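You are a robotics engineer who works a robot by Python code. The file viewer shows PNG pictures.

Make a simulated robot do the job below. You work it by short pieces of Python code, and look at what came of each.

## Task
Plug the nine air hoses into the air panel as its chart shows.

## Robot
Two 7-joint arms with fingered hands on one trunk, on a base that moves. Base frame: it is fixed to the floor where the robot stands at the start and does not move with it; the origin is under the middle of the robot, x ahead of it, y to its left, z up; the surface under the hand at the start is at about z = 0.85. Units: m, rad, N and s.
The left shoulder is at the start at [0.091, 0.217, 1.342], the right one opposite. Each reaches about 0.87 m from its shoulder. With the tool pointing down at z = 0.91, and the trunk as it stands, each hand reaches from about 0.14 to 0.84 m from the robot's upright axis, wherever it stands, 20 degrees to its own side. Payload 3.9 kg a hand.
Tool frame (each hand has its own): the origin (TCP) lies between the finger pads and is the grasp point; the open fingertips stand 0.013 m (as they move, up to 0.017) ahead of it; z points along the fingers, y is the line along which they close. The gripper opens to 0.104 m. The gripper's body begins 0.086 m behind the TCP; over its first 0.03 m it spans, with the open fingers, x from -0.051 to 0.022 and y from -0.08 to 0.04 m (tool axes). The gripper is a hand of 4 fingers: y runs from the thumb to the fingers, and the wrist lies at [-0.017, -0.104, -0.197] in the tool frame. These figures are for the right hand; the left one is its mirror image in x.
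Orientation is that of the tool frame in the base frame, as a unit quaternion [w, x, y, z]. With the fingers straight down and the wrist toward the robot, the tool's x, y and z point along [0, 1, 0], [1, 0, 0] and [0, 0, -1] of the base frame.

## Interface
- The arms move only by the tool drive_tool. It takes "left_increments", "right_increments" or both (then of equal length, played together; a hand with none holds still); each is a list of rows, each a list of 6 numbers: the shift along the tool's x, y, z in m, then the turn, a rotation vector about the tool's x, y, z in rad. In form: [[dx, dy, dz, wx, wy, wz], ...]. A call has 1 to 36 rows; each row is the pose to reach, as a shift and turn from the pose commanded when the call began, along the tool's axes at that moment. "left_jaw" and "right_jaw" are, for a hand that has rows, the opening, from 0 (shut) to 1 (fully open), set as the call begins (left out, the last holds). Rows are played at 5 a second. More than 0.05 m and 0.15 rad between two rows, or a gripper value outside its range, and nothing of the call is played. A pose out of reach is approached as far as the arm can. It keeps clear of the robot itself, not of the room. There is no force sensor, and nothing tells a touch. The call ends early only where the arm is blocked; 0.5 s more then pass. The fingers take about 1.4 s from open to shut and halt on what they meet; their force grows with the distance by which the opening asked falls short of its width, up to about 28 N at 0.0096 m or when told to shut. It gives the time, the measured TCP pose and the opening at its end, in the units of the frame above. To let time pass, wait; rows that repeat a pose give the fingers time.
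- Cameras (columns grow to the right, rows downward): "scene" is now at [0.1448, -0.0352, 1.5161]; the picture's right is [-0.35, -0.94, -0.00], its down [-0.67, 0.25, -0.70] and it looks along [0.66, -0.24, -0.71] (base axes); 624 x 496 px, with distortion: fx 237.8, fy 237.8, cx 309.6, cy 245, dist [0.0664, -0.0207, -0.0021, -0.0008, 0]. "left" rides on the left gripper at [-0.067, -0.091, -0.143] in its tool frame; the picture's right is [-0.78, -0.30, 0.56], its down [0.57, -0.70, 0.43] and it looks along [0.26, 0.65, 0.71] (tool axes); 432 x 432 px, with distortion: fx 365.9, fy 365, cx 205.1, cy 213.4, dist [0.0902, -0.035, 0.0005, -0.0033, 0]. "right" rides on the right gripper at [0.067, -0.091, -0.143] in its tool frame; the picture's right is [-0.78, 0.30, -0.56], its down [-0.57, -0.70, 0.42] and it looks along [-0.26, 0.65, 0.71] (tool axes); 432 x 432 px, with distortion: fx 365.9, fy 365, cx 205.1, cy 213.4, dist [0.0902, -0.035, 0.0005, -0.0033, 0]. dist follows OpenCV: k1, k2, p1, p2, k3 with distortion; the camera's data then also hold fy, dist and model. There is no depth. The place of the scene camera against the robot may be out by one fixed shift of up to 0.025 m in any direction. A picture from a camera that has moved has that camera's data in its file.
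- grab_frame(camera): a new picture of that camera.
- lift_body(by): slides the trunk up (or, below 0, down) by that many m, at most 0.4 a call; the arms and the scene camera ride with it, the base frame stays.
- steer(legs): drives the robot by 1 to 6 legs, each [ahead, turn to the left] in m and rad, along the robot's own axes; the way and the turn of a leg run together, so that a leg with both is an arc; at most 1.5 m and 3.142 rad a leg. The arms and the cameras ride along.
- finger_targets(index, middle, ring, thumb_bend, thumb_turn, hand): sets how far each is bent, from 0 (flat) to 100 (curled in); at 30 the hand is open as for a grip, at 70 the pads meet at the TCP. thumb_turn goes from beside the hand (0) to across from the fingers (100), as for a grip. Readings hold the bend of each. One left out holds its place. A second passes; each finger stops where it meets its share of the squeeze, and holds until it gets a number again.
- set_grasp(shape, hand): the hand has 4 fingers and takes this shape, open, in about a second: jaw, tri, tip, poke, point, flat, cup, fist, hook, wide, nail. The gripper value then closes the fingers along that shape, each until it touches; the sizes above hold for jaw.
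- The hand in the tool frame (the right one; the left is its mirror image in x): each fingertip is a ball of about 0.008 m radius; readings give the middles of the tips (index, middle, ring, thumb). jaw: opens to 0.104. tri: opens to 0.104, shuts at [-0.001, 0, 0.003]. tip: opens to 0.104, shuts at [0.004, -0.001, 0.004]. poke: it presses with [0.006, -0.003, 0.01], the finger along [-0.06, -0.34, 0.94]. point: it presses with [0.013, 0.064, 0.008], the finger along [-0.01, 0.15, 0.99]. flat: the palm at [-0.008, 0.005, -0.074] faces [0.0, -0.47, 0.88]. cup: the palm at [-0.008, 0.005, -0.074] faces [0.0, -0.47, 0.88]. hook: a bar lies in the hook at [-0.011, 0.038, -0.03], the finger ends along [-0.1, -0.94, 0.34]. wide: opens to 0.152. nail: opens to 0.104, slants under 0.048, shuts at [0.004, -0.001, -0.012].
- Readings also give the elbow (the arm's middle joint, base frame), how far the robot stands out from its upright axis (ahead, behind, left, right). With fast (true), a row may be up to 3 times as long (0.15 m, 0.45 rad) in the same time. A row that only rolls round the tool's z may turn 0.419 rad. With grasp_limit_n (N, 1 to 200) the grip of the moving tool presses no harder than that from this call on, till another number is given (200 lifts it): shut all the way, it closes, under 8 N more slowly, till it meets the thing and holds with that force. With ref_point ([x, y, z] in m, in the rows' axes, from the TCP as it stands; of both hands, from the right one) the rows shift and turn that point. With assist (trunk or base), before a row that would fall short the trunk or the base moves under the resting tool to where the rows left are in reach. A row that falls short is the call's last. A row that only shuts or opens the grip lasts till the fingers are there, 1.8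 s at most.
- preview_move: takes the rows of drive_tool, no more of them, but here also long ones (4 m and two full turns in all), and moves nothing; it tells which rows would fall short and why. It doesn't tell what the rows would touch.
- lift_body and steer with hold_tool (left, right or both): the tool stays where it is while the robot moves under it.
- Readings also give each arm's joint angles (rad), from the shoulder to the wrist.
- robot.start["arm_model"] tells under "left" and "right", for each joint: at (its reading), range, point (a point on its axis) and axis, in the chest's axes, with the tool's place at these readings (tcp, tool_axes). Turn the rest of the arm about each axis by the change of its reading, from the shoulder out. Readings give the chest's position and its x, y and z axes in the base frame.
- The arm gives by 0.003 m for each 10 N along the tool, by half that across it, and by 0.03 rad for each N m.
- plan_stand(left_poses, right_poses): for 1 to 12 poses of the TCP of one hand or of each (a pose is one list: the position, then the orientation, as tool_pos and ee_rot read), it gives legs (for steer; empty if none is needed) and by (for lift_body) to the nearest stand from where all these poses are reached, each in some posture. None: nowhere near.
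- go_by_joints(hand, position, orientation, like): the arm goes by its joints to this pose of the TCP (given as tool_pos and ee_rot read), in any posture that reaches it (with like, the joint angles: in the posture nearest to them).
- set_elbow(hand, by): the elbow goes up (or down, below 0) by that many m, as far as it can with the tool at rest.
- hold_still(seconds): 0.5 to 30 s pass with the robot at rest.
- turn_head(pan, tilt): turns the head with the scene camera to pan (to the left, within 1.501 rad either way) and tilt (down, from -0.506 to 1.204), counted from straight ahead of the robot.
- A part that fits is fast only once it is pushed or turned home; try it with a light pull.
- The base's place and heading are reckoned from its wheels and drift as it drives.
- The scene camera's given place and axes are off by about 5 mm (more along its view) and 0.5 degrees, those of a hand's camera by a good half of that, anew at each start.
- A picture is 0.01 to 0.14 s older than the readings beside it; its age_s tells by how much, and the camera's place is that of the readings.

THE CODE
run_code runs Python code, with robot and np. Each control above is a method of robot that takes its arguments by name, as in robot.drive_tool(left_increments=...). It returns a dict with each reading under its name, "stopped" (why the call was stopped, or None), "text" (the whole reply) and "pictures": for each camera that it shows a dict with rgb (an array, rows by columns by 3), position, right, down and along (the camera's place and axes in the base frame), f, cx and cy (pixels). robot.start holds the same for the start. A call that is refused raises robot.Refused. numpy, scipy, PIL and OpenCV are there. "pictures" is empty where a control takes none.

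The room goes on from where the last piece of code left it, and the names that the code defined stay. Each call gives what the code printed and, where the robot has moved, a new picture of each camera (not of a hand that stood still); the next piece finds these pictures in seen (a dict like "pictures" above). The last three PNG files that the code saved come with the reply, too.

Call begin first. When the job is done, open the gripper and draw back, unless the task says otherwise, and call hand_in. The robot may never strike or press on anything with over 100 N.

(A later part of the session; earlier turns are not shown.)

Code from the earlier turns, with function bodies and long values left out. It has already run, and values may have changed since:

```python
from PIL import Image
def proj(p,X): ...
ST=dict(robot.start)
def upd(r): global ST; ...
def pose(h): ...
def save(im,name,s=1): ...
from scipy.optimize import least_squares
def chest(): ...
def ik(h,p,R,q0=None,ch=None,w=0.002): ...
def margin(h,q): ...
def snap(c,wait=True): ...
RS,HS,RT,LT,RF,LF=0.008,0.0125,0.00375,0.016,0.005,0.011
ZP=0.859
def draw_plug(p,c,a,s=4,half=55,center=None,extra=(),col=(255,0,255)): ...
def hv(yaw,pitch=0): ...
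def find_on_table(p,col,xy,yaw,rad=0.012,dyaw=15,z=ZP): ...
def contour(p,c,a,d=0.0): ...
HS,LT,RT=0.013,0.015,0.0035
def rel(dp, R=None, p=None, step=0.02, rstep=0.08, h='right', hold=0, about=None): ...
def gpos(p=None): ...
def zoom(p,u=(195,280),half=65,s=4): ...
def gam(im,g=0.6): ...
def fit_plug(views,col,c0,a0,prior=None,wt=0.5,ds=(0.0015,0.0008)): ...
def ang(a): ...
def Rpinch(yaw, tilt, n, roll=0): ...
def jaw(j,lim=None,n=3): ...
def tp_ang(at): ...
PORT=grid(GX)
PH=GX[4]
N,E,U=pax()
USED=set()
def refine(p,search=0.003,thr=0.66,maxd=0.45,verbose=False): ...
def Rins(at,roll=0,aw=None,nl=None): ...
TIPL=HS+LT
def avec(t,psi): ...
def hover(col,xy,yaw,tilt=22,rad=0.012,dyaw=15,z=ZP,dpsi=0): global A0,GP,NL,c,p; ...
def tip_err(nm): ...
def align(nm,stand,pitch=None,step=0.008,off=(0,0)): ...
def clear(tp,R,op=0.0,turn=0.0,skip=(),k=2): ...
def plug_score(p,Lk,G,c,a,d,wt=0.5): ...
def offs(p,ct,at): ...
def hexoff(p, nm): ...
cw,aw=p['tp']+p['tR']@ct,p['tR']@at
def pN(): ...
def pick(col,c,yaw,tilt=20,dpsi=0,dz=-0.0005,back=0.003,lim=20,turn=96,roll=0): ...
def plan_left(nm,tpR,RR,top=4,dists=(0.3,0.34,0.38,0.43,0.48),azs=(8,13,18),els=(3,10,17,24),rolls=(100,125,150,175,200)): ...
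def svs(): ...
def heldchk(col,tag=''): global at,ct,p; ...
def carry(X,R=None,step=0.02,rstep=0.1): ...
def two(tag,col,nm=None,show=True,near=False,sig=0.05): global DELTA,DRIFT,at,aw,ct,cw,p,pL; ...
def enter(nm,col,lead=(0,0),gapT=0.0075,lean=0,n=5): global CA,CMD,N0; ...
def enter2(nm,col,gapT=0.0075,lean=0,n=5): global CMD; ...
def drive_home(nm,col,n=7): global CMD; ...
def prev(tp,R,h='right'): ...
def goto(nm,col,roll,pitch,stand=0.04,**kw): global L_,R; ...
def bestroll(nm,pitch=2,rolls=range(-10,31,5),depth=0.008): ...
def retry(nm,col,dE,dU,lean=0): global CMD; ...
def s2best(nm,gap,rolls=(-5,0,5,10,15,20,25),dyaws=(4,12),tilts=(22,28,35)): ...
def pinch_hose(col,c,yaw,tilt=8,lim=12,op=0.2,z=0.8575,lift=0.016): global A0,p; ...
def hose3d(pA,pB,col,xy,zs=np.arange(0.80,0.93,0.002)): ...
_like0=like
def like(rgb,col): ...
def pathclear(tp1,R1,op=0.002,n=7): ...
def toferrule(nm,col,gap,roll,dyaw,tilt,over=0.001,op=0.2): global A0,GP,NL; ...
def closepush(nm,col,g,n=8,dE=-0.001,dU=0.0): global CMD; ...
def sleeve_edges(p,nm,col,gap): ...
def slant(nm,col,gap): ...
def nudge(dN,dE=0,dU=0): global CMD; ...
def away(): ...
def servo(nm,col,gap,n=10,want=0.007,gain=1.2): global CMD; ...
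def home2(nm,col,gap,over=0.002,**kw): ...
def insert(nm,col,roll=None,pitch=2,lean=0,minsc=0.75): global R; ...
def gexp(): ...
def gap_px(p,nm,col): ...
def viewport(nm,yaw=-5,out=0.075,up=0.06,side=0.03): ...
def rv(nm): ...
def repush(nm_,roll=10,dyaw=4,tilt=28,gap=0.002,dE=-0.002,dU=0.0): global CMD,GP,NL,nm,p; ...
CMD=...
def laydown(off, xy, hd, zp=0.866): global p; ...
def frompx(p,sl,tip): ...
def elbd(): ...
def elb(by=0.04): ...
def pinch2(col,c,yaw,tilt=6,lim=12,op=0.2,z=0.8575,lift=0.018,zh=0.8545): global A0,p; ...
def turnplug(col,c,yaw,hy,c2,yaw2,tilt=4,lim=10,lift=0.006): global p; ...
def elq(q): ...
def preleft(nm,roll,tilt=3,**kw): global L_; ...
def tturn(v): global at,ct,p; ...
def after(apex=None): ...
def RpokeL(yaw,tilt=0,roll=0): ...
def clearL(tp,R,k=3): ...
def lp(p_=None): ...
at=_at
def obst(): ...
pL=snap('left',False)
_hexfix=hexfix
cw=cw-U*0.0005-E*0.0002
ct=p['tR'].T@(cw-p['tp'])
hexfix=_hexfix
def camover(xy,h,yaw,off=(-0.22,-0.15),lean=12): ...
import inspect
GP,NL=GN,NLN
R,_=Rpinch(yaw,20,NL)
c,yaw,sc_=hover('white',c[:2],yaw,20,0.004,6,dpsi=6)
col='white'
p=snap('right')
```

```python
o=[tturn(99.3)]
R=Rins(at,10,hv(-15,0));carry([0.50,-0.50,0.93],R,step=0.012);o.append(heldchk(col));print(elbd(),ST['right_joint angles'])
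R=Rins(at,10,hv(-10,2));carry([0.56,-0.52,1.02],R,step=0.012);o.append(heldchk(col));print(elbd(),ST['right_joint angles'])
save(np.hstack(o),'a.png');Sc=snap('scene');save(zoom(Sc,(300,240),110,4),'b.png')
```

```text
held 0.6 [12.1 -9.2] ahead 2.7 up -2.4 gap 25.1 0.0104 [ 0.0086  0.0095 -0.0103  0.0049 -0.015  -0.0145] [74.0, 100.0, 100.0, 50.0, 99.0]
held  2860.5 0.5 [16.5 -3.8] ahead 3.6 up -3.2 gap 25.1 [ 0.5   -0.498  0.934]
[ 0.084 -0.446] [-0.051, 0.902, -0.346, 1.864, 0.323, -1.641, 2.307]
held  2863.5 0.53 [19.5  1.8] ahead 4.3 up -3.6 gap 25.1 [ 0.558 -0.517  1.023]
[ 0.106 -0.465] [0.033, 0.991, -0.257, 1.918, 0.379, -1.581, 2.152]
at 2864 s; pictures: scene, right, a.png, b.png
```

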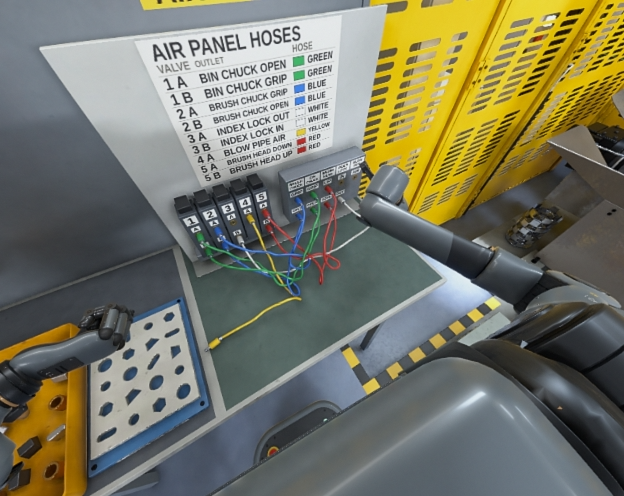

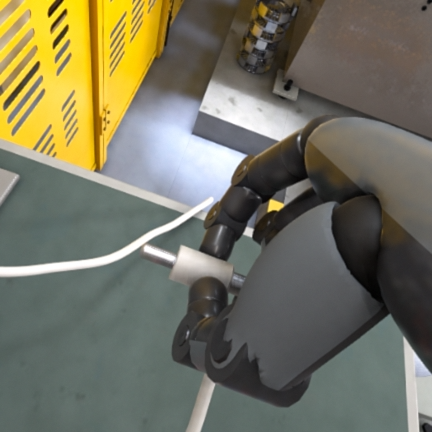

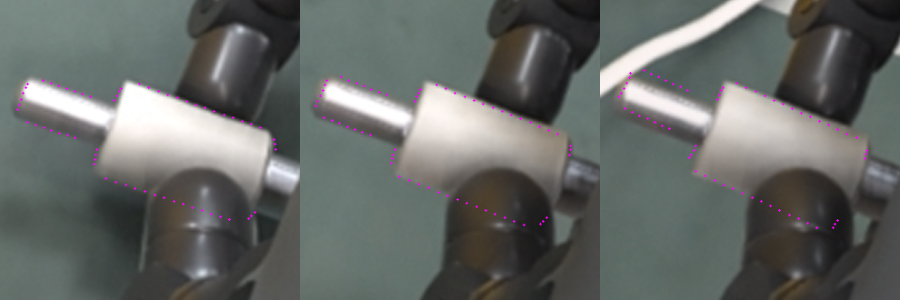

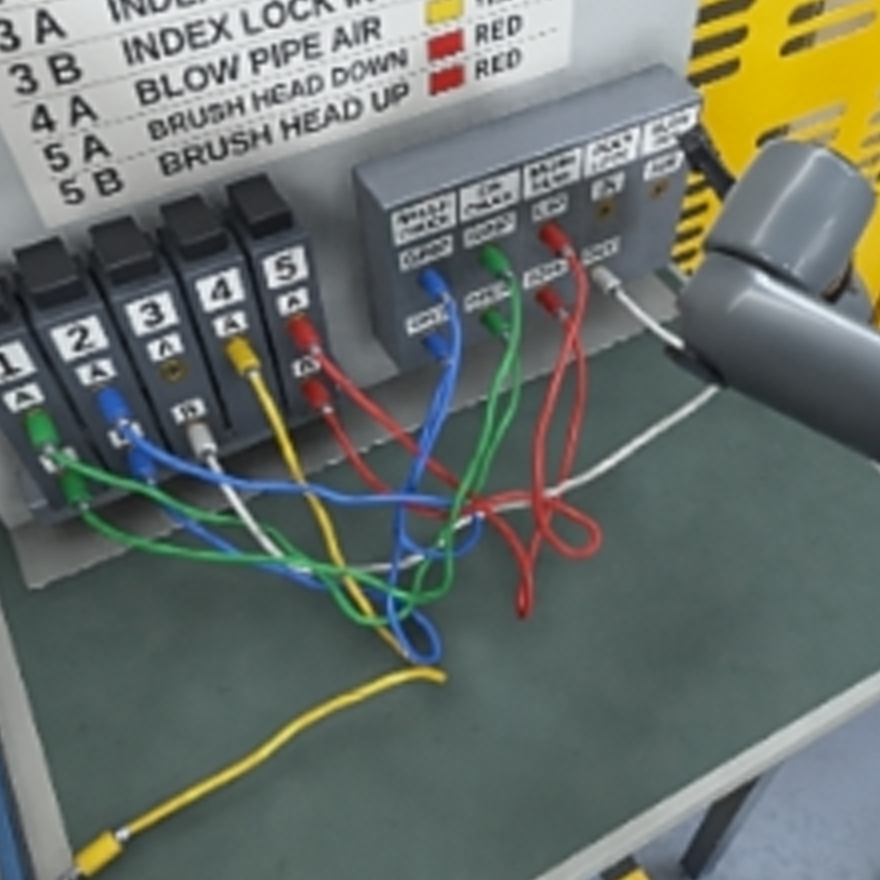

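```python
nm,col,vs,ims='c4t','white',[],[]
at=avec(15,-5);roll=bestroll(nm);print(roll)
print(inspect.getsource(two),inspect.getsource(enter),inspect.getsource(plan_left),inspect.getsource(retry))
```

```text
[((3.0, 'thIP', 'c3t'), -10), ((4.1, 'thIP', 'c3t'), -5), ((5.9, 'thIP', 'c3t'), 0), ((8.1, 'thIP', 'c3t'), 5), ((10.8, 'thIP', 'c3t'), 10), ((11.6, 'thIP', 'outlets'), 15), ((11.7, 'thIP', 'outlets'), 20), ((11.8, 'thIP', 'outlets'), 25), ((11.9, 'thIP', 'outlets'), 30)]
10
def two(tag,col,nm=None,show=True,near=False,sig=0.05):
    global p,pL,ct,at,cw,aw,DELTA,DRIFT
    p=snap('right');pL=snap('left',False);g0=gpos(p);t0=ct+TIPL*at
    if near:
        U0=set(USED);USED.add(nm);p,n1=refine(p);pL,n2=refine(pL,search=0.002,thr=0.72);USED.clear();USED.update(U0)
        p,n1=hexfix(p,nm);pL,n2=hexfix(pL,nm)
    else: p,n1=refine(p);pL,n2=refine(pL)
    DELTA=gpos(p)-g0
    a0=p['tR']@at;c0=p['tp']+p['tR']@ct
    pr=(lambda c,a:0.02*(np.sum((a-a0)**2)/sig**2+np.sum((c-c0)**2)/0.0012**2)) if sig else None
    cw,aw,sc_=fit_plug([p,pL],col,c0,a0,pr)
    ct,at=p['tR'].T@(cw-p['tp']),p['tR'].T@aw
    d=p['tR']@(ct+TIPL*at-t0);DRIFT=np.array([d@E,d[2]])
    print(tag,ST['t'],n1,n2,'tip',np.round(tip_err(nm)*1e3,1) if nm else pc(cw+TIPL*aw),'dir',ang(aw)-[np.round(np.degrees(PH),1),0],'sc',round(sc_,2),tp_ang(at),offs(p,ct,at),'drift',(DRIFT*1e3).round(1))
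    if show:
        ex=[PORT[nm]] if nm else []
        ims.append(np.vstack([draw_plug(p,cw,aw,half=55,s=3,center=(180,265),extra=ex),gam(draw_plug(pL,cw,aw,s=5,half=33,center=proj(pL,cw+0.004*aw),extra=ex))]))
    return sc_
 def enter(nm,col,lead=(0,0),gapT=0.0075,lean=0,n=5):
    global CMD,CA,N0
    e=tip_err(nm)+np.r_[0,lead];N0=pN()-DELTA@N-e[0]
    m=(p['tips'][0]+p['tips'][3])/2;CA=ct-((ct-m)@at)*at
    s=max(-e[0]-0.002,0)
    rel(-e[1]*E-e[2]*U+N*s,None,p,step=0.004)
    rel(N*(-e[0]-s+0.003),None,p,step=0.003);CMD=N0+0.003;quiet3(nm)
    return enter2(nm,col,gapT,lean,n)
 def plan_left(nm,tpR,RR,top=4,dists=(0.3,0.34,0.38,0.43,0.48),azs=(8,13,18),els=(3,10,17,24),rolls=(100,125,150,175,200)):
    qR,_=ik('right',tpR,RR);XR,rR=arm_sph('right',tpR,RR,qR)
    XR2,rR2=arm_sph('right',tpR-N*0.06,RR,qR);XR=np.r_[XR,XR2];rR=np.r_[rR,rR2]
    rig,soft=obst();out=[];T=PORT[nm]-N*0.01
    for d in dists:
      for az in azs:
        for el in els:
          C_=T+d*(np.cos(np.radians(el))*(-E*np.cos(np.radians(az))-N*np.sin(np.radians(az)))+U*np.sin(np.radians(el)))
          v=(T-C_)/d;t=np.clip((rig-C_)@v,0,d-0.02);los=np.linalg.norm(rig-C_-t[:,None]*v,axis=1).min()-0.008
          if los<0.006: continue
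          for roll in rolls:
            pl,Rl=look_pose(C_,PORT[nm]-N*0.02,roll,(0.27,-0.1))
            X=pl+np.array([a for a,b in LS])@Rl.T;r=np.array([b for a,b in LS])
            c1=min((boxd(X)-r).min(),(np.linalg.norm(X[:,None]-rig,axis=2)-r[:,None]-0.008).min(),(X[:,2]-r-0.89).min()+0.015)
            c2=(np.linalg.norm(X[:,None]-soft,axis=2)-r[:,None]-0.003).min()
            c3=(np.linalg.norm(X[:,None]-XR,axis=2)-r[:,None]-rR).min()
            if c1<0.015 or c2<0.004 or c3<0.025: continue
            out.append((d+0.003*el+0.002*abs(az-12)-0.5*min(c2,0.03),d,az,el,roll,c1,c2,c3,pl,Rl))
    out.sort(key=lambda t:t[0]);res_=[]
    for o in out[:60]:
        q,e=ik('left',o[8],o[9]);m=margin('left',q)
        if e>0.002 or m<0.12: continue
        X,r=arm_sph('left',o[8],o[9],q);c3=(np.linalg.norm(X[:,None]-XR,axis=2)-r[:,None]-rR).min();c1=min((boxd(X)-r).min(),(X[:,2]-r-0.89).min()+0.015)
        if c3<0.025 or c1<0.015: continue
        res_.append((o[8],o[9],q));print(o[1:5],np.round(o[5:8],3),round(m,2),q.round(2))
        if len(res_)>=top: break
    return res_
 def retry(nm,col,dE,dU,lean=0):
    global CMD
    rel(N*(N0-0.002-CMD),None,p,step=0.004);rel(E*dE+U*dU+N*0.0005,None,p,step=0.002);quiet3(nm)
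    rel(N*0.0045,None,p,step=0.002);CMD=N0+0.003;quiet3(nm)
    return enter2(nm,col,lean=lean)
at 2864 s; pictures: none, as the robot has not moved
```

```python
R=Rins(at,roll,hv(np.degrees(PH),2));carry(PORT[nm]-N*0.11,R,step=0.012);o=[heldchk(col)];at=avec(15,-5)
s=goto(nm,col,roll,2,stand=0.035,els=(17,24),azs=(8,13,18),dists=(0.34,0.38,0.43));print(s,elbd())
save(ims[-1],'a.png')
```

```text
held  2866.5 0.51 [17.  -2.5] ahead 3.7 up -3.5 gap 25.1 [ 0.624 -0.51   1.024]
clear at 8mm [(10.8, 'thIP', 'c3t'), (11.3, 'thIP', 'outlets'), (12.8, 'thumb', 'outlets')] margin 0.49
(0.34, 13, 17, 100) [0.018 0.09  0.036] 0.44 [ 1.39  0.03 -1.64  0.62  0.23  0.42  0.18]
(0.34, 13, 17, 200) [0.065 0.04  0.038] 0.52 [ 0.98  0.12 -1.29  1.01 -0.57  0.21 -1.34]
left direct [0.018 0.088 0.053]
standoff 2872.2 0 0 tip [-34.7   2.7   0.2] dir [-6.3  1.9] sc 0.84 [14.3  1.5] ahead 3.6 up -3.7 gap 25.1 drift [ 2.7 -0.1]
[0.468, 0.836, -0.466, 1.484, 0.38, -1.564, 2.065]
0.8441230058670044 [ 0.217 -0.418]
at 2872 s; pictures: scene, right, left, a.png
```

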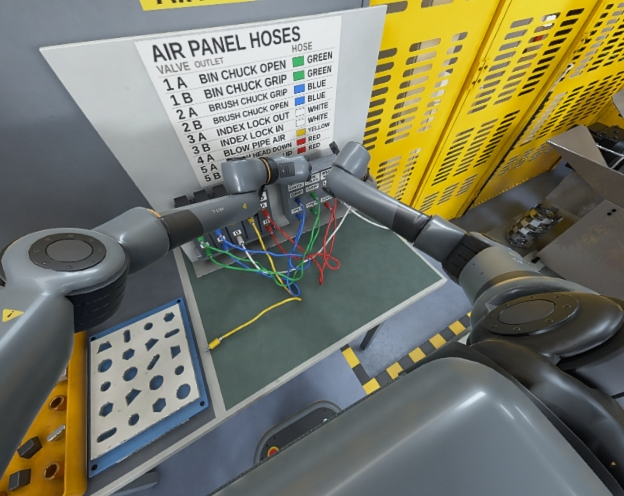

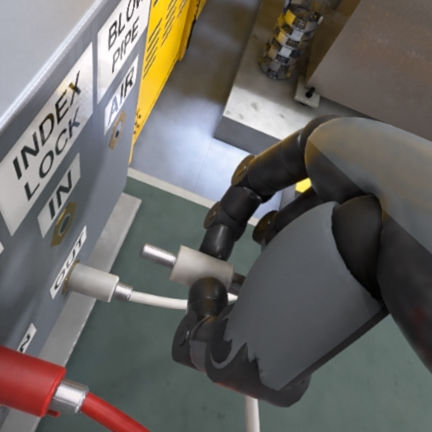

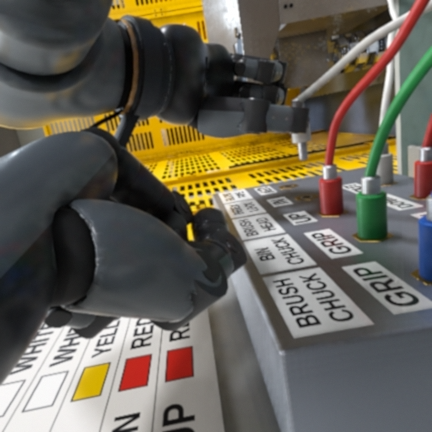

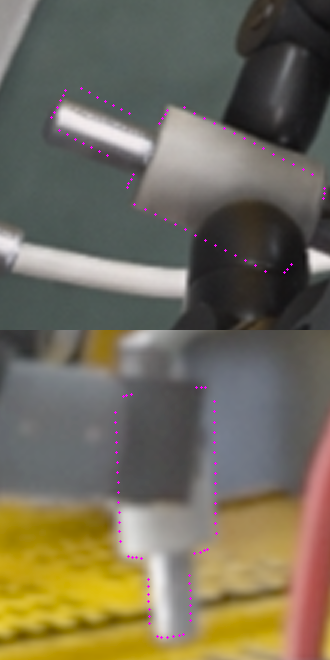

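```python
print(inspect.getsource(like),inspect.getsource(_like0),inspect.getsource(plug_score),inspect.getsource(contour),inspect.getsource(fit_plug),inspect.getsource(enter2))
save(np.hstack([gam(draw_plug(p,cw,aw,half=50,s=7,center=(185,265))),gam(draw_plug(pL,cw,aw,s=10,half=35,center=proj(pL,cw+0.004*aw)))]),'a.png');print(proj(pL,cw+0.004*aw))
```

```text
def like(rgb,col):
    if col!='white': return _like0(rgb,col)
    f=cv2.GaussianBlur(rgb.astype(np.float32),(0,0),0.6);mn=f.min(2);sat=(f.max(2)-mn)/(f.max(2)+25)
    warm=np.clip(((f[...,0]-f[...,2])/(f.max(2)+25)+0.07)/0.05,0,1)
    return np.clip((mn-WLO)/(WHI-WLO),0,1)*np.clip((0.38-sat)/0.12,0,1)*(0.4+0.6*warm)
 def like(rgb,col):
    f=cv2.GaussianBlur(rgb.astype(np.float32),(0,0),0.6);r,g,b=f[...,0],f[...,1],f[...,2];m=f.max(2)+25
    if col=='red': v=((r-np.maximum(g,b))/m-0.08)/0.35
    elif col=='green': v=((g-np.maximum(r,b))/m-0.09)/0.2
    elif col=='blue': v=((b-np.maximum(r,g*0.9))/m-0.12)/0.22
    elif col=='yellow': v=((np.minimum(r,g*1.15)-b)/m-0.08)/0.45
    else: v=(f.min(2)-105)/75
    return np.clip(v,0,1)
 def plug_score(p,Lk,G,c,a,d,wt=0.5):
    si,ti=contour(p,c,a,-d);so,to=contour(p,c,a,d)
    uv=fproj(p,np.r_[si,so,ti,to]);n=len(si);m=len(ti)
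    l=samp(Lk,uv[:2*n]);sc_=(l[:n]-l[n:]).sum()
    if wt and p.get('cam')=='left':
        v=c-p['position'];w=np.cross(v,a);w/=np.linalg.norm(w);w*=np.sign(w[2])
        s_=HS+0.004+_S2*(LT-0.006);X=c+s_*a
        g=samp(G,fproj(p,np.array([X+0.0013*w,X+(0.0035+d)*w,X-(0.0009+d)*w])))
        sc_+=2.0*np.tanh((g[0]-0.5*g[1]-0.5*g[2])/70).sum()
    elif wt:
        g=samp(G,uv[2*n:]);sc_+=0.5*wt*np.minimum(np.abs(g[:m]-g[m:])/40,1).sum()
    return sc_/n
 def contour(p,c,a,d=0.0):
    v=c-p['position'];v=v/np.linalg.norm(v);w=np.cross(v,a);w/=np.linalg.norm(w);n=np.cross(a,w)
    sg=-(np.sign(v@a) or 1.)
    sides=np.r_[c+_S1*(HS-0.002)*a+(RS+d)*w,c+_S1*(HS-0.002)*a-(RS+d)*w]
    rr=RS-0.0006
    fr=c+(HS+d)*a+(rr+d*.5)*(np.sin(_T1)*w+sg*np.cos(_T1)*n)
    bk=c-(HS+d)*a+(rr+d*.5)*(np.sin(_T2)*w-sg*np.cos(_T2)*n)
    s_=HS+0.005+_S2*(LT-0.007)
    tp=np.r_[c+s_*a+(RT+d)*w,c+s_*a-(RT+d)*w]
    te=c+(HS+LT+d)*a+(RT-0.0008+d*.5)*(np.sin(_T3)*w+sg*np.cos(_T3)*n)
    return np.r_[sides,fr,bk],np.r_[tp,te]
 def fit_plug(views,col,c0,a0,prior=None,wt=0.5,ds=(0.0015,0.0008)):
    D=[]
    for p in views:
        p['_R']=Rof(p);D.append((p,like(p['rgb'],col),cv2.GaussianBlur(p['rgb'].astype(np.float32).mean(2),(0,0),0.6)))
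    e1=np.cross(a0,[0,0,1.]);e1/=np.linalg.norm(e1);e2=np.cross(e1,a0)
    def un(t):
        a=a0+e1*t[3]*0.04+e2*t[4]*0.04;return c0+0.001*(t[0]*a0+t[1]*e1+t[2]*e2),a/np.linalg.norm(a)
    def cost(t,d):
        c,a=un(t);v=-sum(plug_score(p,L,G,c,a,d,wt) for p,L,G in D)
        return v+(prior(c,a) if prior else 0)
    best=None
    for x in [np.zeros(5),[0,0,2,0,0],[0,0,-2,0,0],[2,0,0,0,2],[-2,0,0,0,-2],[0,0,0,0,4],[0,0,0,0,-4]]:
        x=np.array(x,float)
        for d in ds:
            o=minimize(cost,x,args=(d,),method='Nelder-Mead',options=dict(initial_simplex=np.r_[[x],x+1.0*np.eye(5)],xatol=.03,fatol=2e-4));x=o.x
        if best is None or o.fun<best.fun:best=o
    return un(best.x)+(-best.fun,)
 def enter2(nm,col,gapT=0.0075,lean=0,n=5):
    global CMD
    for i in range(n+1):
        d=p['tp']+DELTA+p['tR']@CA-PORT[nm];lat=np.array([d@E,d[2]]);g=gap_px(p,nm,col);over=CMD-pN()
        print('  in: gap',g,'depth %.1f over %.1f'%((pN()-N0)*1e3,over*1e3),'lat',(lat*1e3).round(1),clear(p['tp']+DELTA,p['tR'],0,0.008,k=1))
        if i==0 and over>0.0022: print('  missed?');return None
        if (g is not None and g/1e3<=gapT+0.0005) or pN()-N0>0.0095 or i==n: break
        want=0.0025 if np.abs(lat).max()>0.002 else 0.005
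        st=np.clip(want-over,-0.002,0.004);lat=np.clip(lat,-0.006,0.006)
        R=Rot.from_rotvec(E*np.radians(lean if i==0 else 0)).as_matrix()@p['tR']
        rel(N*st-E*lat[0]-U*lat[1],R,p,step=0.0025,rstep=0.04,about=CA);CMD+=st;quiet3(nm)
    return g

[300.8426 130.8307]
at 2872 s; pictures: a.png
```

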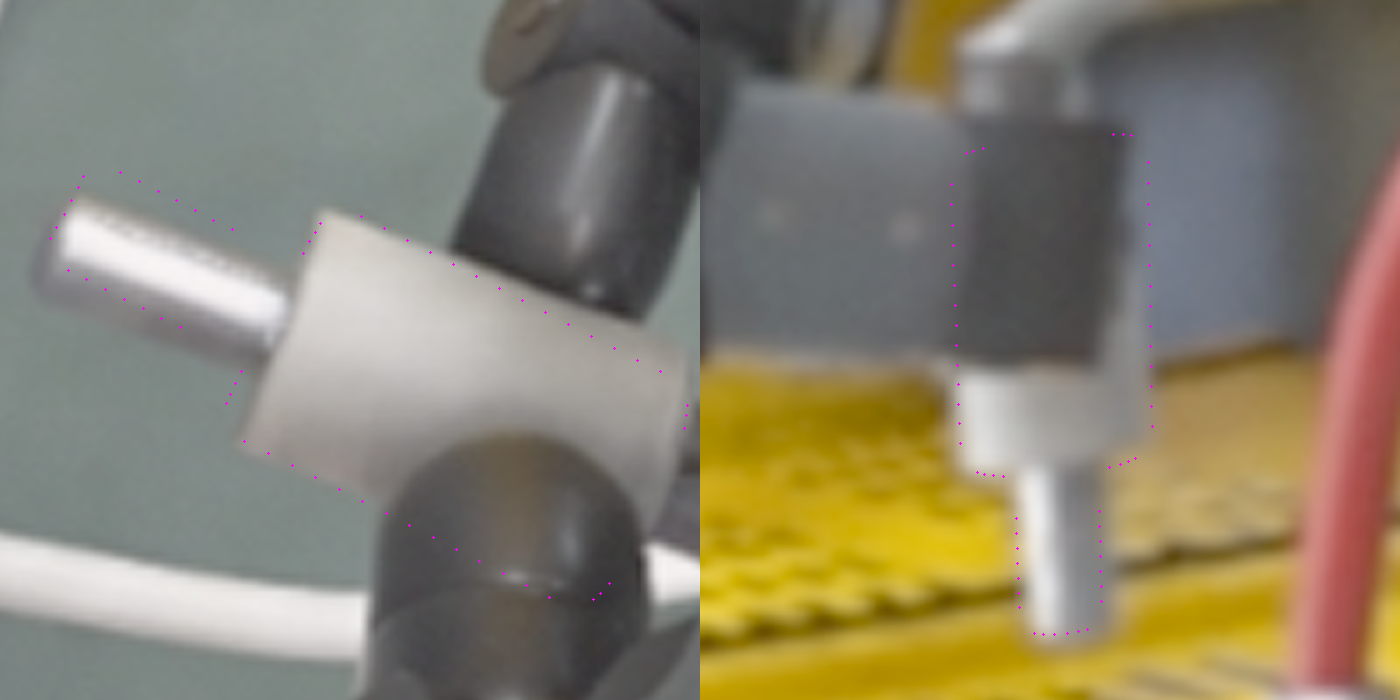

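```python
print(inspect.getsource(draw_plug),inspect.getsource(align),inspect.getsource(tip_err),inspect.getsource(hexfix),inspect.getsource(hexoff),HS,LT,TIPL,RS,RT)
def unz(u,center,half,s): return np.array(center).astype(int)-half+(np.array(u,float)+0.5)/s-0.5
def manfit(obs,wl=0.4):
    # obs: (view, px, place along the axis); errors along the axis count less
    global cw,aw,ct,at
    e1=np.cross(aw,U);e1/=np.linalg.norm(e1);e2=np.cross(e1,aw)
    def un(t):
        a=aw+e1*t[3]+e2*t[4];return cw+t[:3],a/np.linalg.norm(a)
    def f(t):
        c_,a=un(t);r=[]
        for v,u,s_ in obs:
            x=proj(v,c_+s_*a);d=proj(v,c_+(s_+0.001)*a)-x;d/=np.linalg.norm(d);e=x-u;r+=[wl*e@d,e[0]*d[1]-e[1]*d[0]]
        return np.array(r)
    o=least_squares(f,np.zeros(5),x_scale=[1e-3]*3+[.02]*2);cw,aw=un(o.x);ct,at=p['tR'].T@(cw-p['tp']),p['tR'].T@aw
    print('man',o.fun.round(1),'tip',np.round(tip_err(nm)*1e3,1),'dir',ang(aw)-[np.round(np.degrees(PH),1),0],tp_ang(at),offs(p,ct,at))
cL=proj(pL,cw+0.004*aw);zr=lambda u:unz(u,(185,265),50,7);zl=lambda u:unz((u[0]-700,u[1]),cL,35,10)
manfit([(p,zr((50,240)),HS+LT),(p,zr((285,329)),HS),(p,zr((640,468)),-HS),(pL,zl((1070,641)),HS+LT),(pL,zl((1053,455)),HS),(pL,zl((1025,90)),-HS-0.005)])
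save(np.hstack([gam(draw_plug(p,cw,aw,half=50,s=7,center=(185,265))),gam(draw_plug(pL,cw,aw,s=10,half=35,center=cL))]),'a.png')
```

```text
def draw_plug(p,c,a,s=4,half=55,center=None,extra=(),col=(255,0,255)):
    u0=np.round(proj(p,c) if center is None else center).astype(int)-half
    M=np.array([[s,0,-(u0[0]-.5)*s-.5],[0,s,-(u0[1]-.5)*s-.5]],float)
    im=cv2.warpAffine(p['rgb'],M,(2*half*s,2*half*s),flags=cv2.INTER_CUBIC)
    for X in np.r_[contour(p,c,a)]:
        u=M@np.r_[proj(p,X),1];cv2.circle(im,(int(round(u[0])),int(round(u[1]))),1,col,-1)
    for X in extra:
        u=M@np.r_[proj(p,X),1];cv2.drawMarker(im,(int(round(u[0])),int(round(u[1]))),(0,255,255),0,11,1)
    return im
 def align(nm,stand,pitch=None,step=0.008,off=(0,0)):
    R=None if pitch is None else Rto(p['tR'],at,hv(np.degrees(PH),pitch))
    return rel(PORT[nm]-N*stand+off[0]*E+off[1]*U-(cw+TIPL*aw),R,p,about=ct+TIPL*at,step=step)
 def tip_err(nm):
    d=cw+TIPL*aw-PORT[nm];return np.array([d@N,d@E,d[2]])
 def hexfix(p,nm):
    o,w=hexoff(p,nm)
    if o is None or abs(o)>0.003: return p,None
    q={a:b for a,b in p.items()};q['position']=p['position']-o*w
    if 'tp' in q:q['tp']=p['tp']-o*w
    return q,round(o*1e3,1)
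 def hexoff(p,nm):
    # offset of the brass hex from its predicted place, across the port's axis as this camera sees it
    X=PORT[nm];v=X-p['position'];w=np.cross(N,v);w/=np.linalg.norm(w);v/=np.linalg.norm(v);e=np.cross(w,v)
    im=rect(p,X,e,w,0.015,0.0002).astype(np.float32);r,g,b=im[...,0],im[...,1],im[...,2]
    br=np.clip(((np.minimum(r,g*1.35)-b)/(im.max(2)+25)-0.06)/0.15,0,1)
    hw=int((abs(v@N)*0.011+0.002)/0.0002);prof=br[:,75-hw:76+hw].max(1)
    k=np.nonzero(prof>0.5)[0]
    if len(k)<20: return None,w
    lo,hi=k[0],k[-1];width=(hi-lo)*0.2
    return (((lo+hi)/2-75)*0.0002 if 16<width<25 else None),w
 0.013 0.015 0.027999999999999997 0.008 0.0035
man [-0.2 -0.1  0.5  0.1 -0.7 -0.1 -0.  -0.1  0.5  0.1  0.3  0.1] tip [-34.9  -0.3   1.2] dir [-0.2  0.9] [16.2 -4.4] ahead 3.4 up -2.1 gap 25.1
at 2872 s; pictures: a.png
```

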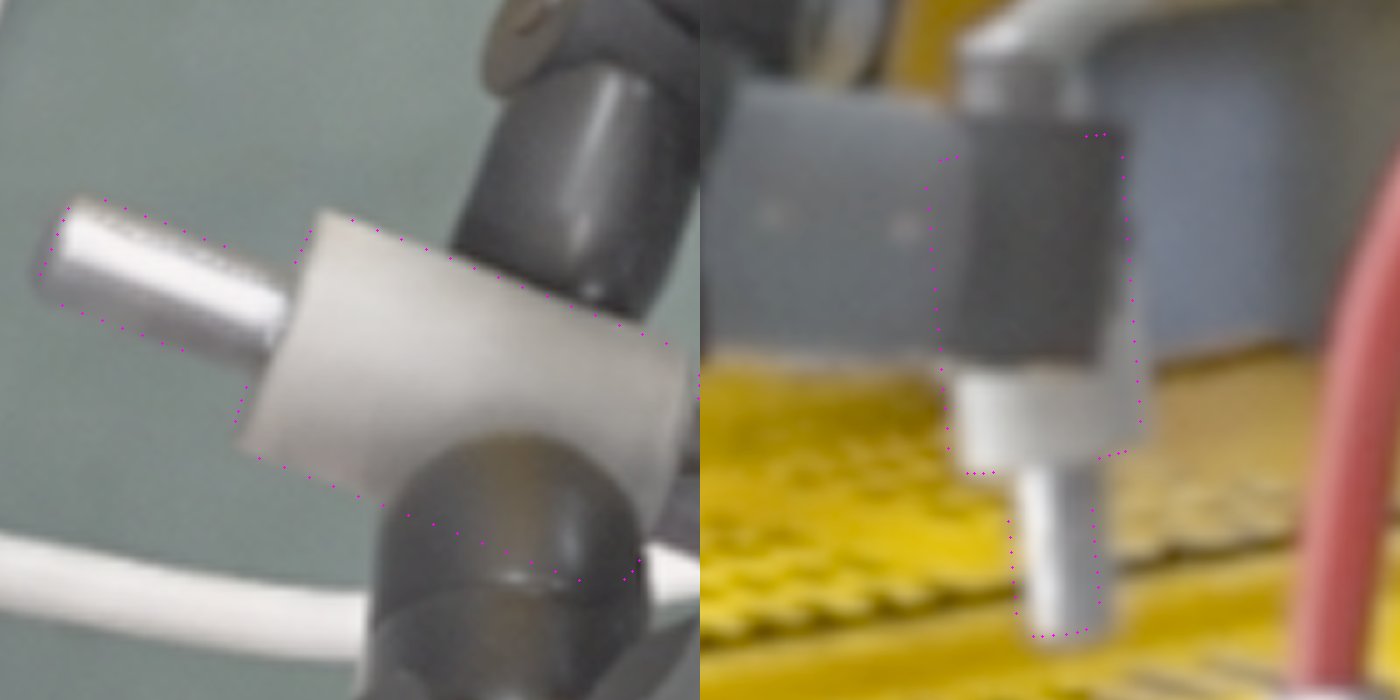

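```python
def unz(u,center,half,s): return np.round(center).astype(int)-half+(np.array(u,float)+0.5)/s-0.5
manfit([(p,zr((50,240)),HS+LT),(p,zr((285,329)),HS),(p,zr((640,468)),-HS),(pL,zl((1070,641)),HS+LT),(pL,zl((1053,455)),HS),(pL,zl((1025,90)),-HS-0.005)])
def twof(tag):
    # as two(), but the plug's place in the hand is kept
    global p,pL,cw,aw,DELTA,cL
    p=snap('right');pL=snap('left',False);g0=gpos(p)
    U0=set(USED);USED.add(nm);p,n1=refine(p);pL,n2=refine(pL,search=0.002,thr=0.72);USED.clear();USED.update(U0)
    p,n1=hexfix(p,nm);pL,n2=hexfix(pL,nm);DELTA=gpos(p)-g0
    cw=p['tp']+p['tR']@ct;aw=p['tR']@at;cL=proj(pL,cw+0.012*aw)
    print(tag,n1,n2,'tip',np.round(tip_err(nm)*1e3,1),'dir',ang(aw)-[np.round(np.degrees(PH),1),0],(DELTA*1e3).round(1),p['tips'][[0,3]].ravel());showf()
def showf():
    ex=[PORT[nm]]+[PORT[nm]+0.0035*(E*np.cos(t)+U*np.sin(t)) for t in(0,np.pi/2,np.pi,1.5*np.pi)][:0]
    save(np.hstack([gam(draw_plug(p,cw,aw,half=70,s=5,center=(165,255),extra=ex)),gam(draw_plug(pL,cw,aw,s=10,half=35,center=cL,extra=ex))]),'a.png')
zr=lambda u:unz(u,(165,255),70,5)
R=Rins(at,roll,hv(np.degrees(PH),1));print(clear(PORT[nm]+N*0.008-R@(ct+TIPL*at),R,0,0.008,k=3))
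rel(PORT[nm]-N*0.012-(cw+TIPL*aw),R,p,about=ct+TIPL*at,step=0.012);twof('near')
```

```text
man [-0.1 -0.   0.7  0.1 -0.4 -0.1 -0.5 -0.1  0.1  0.1 -0.1  0. ] tip [-34.7   0.1   0.3] dir [-0.3  0.8] [16.3 -4.3] ahead 3.6 up -2.8 gap 25.1
[(10.7, 'thIP', 'c3t'), (11.6, 'thIP', 'outlets'), (12.9, 'thumb', 'outlets')]
near 0.3 None tip [-11.2   0.3   0.6] dir [-0.3  0.7] [-0.  -0.3  0.1] [ 0.0086  0.0095 -0.0103  0.0049 -0.015  -0.0145]
at 2874 s; pictures: scene, right, a.png
```

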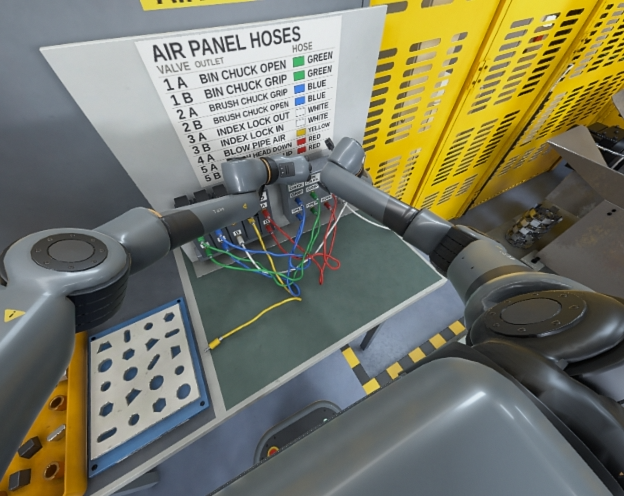

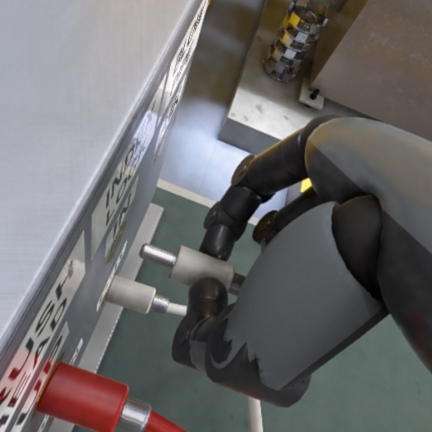

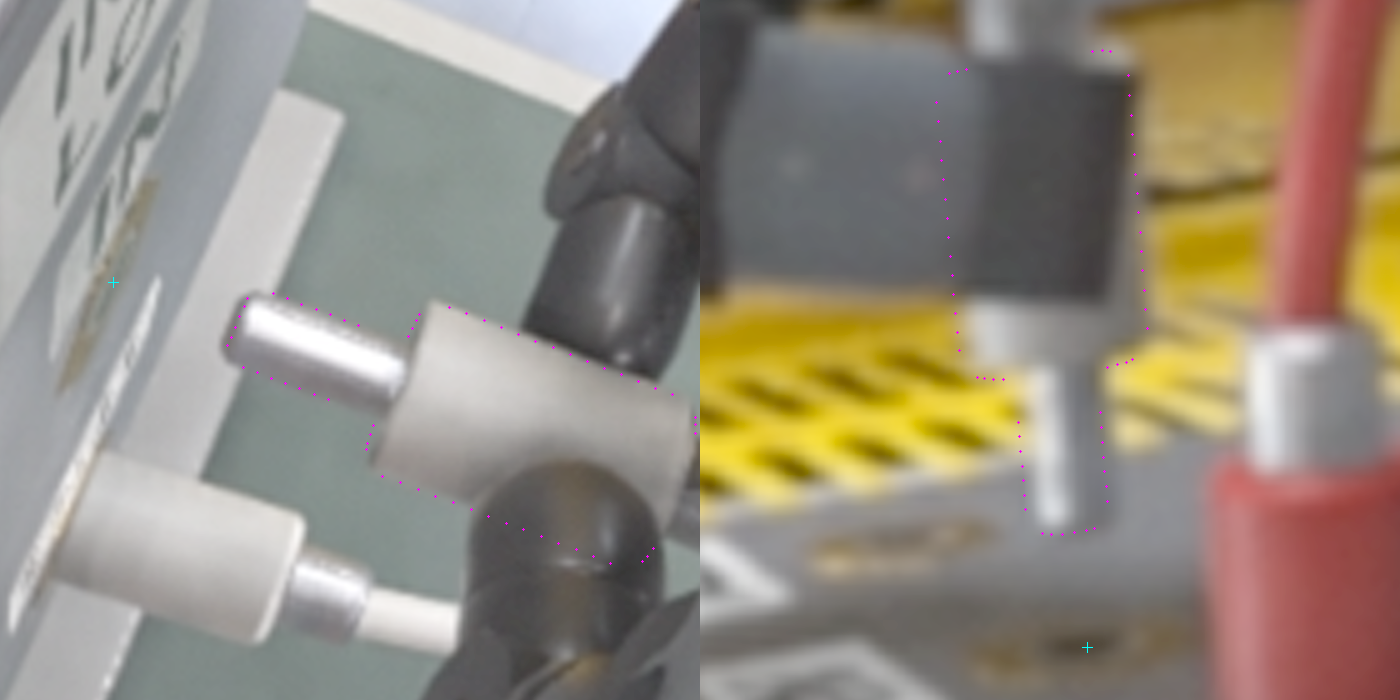

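```python
align(nm,0.0045,None,0.005,off=(0,0.0005));_hx=hexfix;hexfix=lambda p_,nm_:(p_,None);twof('mouth');hexfix=_hexfix;svs()
a_=np.array(Image.open('a.png')) if 'Image' in globals() else None
e=tip_err(nm)
if np.hypot(e[1],e[2])<0.002: g=enter(nm,col,(0,-0.0005));print(g)
save(np.vstack(vs[-4:]),'b.png')
```

```text
mouth None None tip [-4.7 -0.1 -0.7] dir [-0.3  0.7] [0. 0. 0.] [ 0.0086  0.0095 -0.0103  0.0049 -0.015  -0.0145]
  in: gap 12.0 depth 3.3 over -0.3 lat [-0.8  0.4] [(10.5, 'thIP', 'c3t')]
  in: gap 10.4 depth 4.9 over 2.1 lat [0.4 0.7] [(11.6, 'thIP', 'c3t')]
  in: gap 7.3 depth 8.0 over 1.9 lat [0.4 1. ] [(11.4, 'thIP', 'outlets')]
7.3
at 2880 s; pictures: scene, right, a.png, b.png
```

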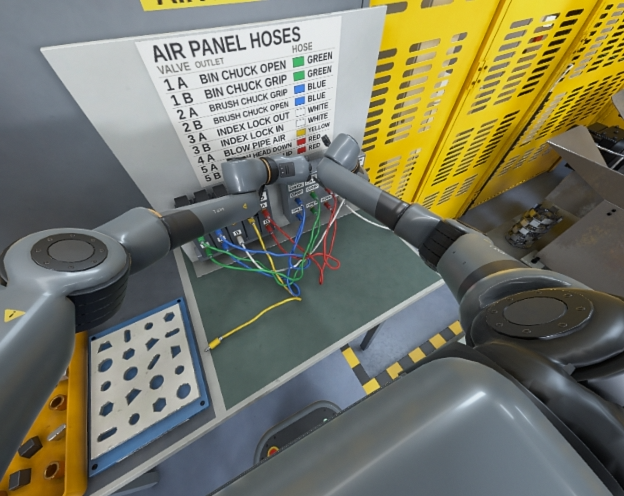

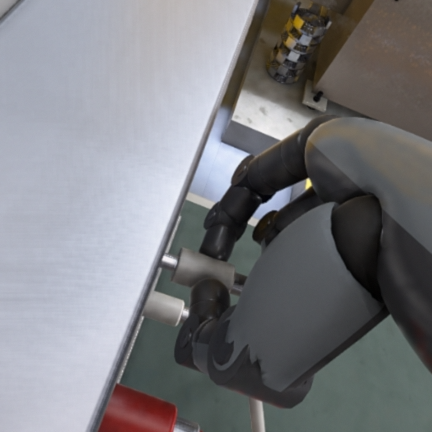

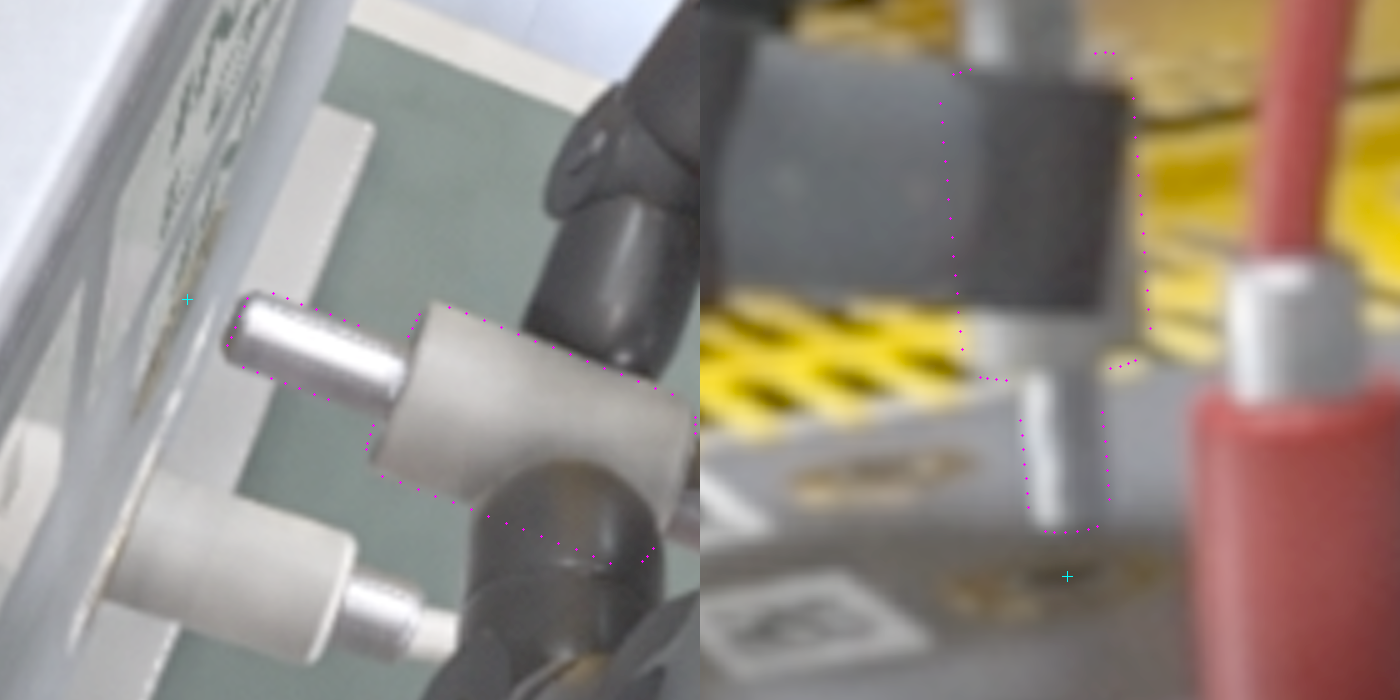

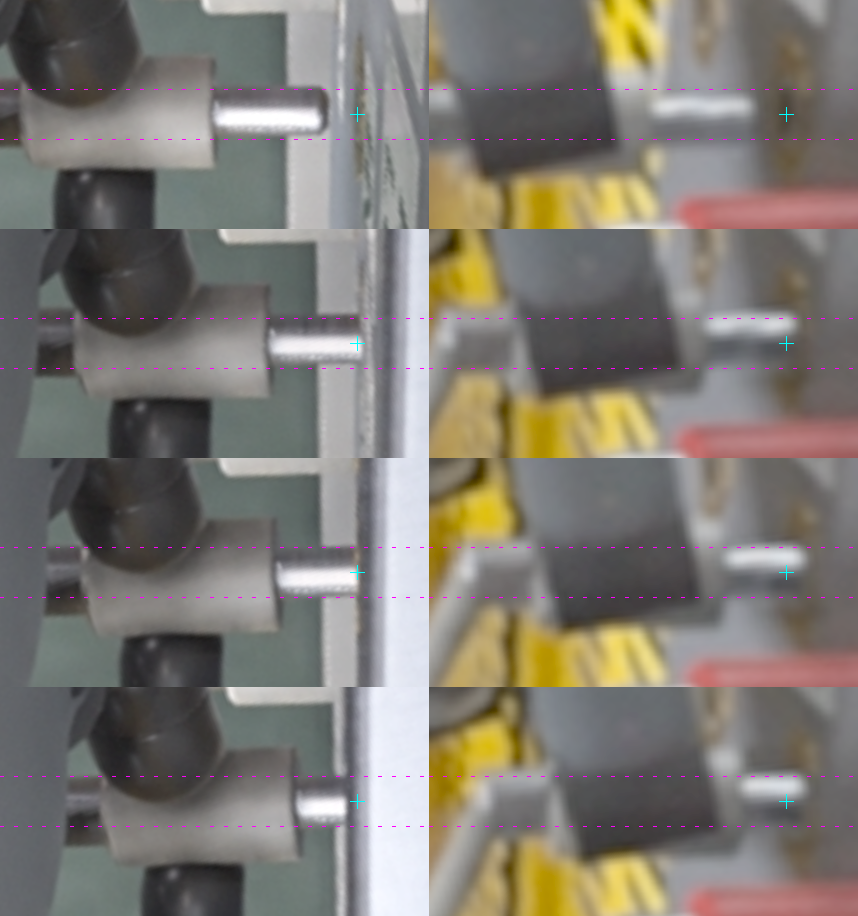

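```python
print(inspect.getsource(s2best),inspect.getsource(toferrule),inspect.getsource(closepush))
ok=home2(nm,col,0.0073,over=max(CMD-pN(),0));print(ok,ST['right_joint angles']);save(np.vstack(vs[-6:]),'b.png')
```

```text
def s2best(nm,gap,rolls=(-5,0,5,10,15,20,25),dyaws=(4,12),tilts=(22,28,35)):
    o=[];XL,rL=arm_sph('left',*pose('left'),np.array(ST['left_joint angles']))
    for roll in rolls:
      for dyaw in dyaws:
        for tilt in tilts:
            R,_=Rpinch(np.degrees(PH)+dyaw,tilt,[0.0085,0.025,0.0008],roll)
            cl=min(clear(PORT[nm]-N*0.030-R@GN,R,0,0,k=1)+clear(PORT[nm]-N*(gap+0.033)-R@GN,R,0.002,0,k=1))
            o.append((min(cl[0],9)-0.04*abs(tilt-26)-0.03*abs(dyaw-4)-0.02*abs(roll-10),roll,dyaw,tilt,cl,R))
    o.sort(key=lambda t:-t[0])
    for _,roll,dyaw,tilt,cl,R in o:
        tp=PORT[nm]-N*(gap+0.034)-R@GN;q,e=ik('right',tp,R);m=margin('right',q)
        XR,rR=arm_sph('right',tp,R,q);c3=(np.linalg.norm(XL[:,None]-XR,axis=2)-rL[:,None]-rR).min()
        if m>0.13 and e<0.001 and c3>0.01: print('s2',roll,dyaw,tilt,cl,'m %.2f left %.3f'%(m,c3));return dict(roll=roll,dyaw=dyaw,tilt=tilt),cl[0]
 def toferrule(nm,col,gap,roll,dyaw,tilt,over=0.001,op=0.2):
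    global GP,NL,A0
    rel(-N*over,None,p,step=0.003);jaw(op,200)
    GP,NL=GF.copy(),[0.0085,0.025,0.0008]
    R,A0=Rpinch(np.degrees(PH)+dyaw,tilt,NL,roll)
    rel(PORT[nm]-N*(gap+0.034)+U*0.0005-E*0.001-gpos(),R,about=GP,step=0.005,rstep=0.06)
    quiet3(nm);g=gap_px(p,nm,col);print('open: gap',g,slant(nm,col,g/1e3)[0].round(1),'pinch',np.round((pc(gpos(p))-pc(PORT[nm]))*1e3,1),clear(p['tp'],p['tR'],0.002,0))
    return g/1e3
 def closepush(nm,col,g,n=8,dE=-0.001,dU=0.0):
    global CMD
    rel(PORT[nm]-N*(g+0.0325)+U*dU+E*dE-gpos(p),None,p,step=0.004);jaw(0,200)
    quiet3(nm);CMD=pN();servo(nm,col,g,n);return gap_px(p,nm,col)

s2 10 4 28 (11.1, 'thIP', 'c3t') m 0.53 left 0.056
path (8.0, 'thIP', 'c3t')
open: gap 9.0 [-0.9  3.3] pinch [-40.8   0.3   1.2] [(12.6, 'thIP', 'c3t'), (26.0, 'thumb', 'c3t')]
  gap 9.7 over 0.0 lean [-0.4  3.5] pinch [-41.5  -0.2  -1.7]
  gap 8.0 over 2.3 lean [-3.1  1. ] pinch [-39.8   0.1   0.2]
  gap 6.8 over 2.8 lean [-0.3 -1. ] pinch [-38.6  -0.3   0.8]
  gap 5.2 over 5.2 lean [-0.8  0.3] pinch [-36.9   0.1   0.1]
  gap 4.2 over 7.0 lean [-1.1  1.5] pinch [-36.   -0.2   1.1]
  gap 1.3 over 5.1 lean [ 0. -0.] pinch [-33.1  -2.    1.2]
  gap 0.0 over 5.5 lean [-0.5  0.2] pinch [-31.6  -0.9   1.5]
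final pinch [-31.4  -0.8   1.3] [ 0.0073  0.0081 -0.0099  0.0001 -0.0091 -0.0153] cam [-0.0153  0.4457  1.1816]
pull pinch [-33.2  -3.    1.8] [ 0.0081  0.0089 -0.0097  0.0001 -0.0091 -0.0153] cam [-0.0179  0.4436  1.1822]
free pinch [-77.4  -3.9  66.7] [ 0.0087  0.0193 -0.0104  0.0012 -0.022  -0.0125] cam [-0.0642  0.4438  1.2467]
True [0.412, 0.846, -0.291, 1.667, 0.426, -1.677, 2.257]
at 2903 s; pictures: scene, right, b.png
```

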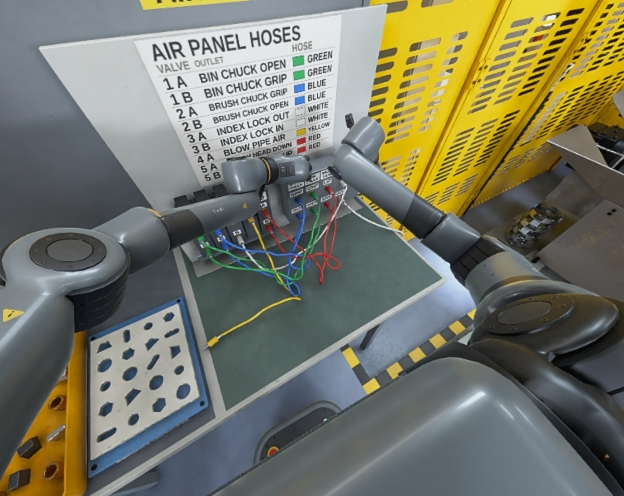

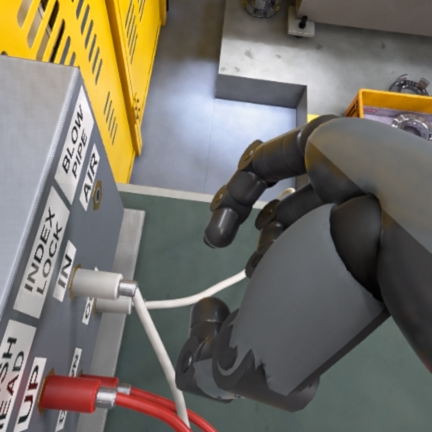

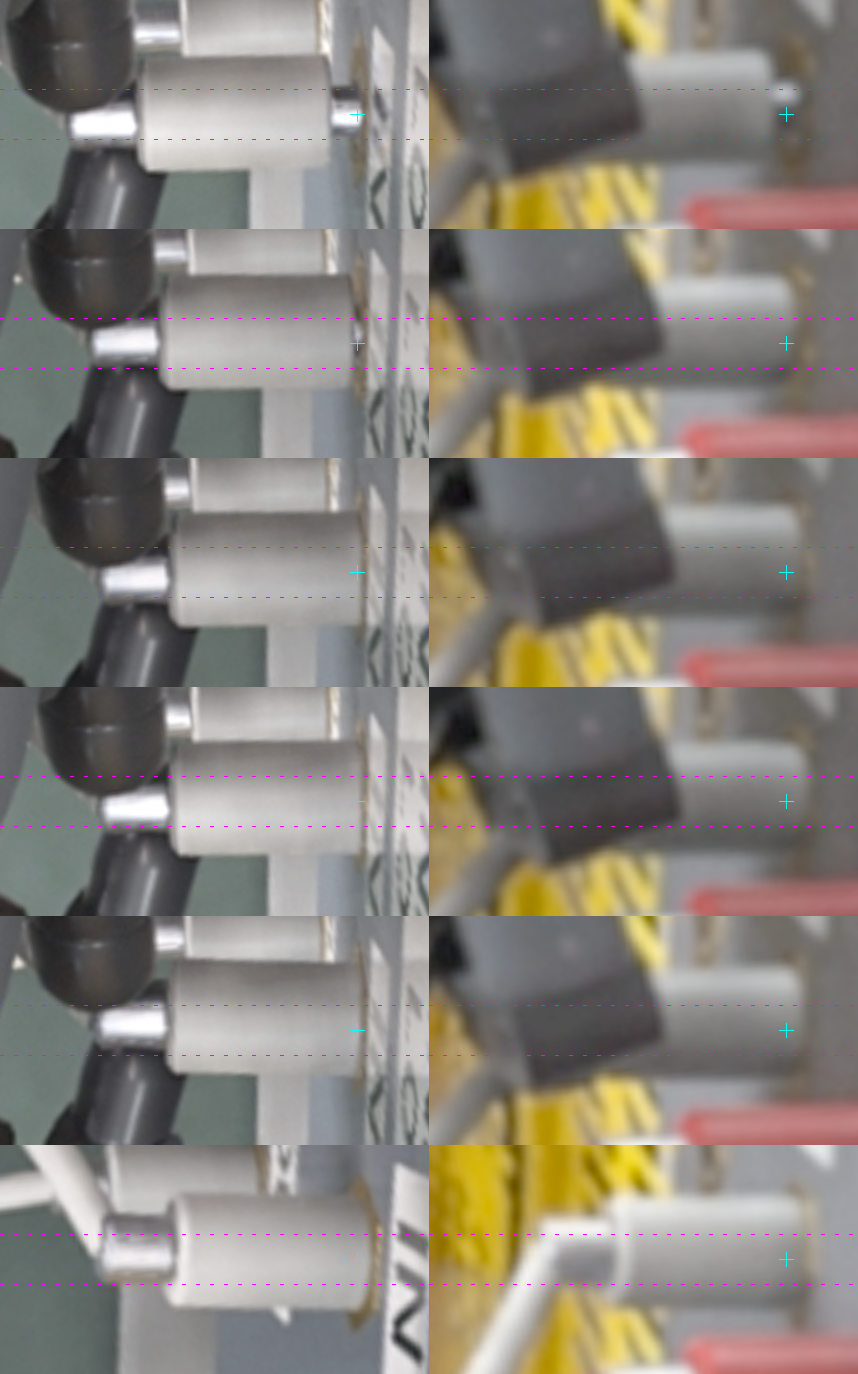

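```python
print(sorted(USED));after((0.62,-0.35));print(sorted(USED));save(zoom(Sc,(320,240),130,4),'a.png')
```

```text
['1A', '1B', '2A', '2B', '3B', '4A', '5A', '5B', 'c1b', 'c1t', 'c2b', 'c2t', 'c3b', 'c3t', 'c4b', 'c4t']
left direct [0.088 0.126 0.118]
[-0.415, 1.386, -0.321, 2.218, -0.005, 0.435, -0.787]
elbow [ 0.061 -0.483] [-0.171, 1.089, 0.0, 2.033, 0.497, -0.965, 1.665]
ik [-0.11  0.5  -0.06  2.23  0.13 -1.26  1.37] 0.0
[-0.124, 0.665, -0.103, 2.246, 0.176, -1.227, 1.513] [0.1158, -0.3635, 1.1127]
['1A', '1B', '2A', '2B', '3B', '4A', '5A', '5B', 'c1b', 'c1t', 'c2b', 'c2t', 'c3b', 'c3t', 'c4b', 'c4t']
at 2916 s; pictures: scene, right, left, b.png, a.png
```

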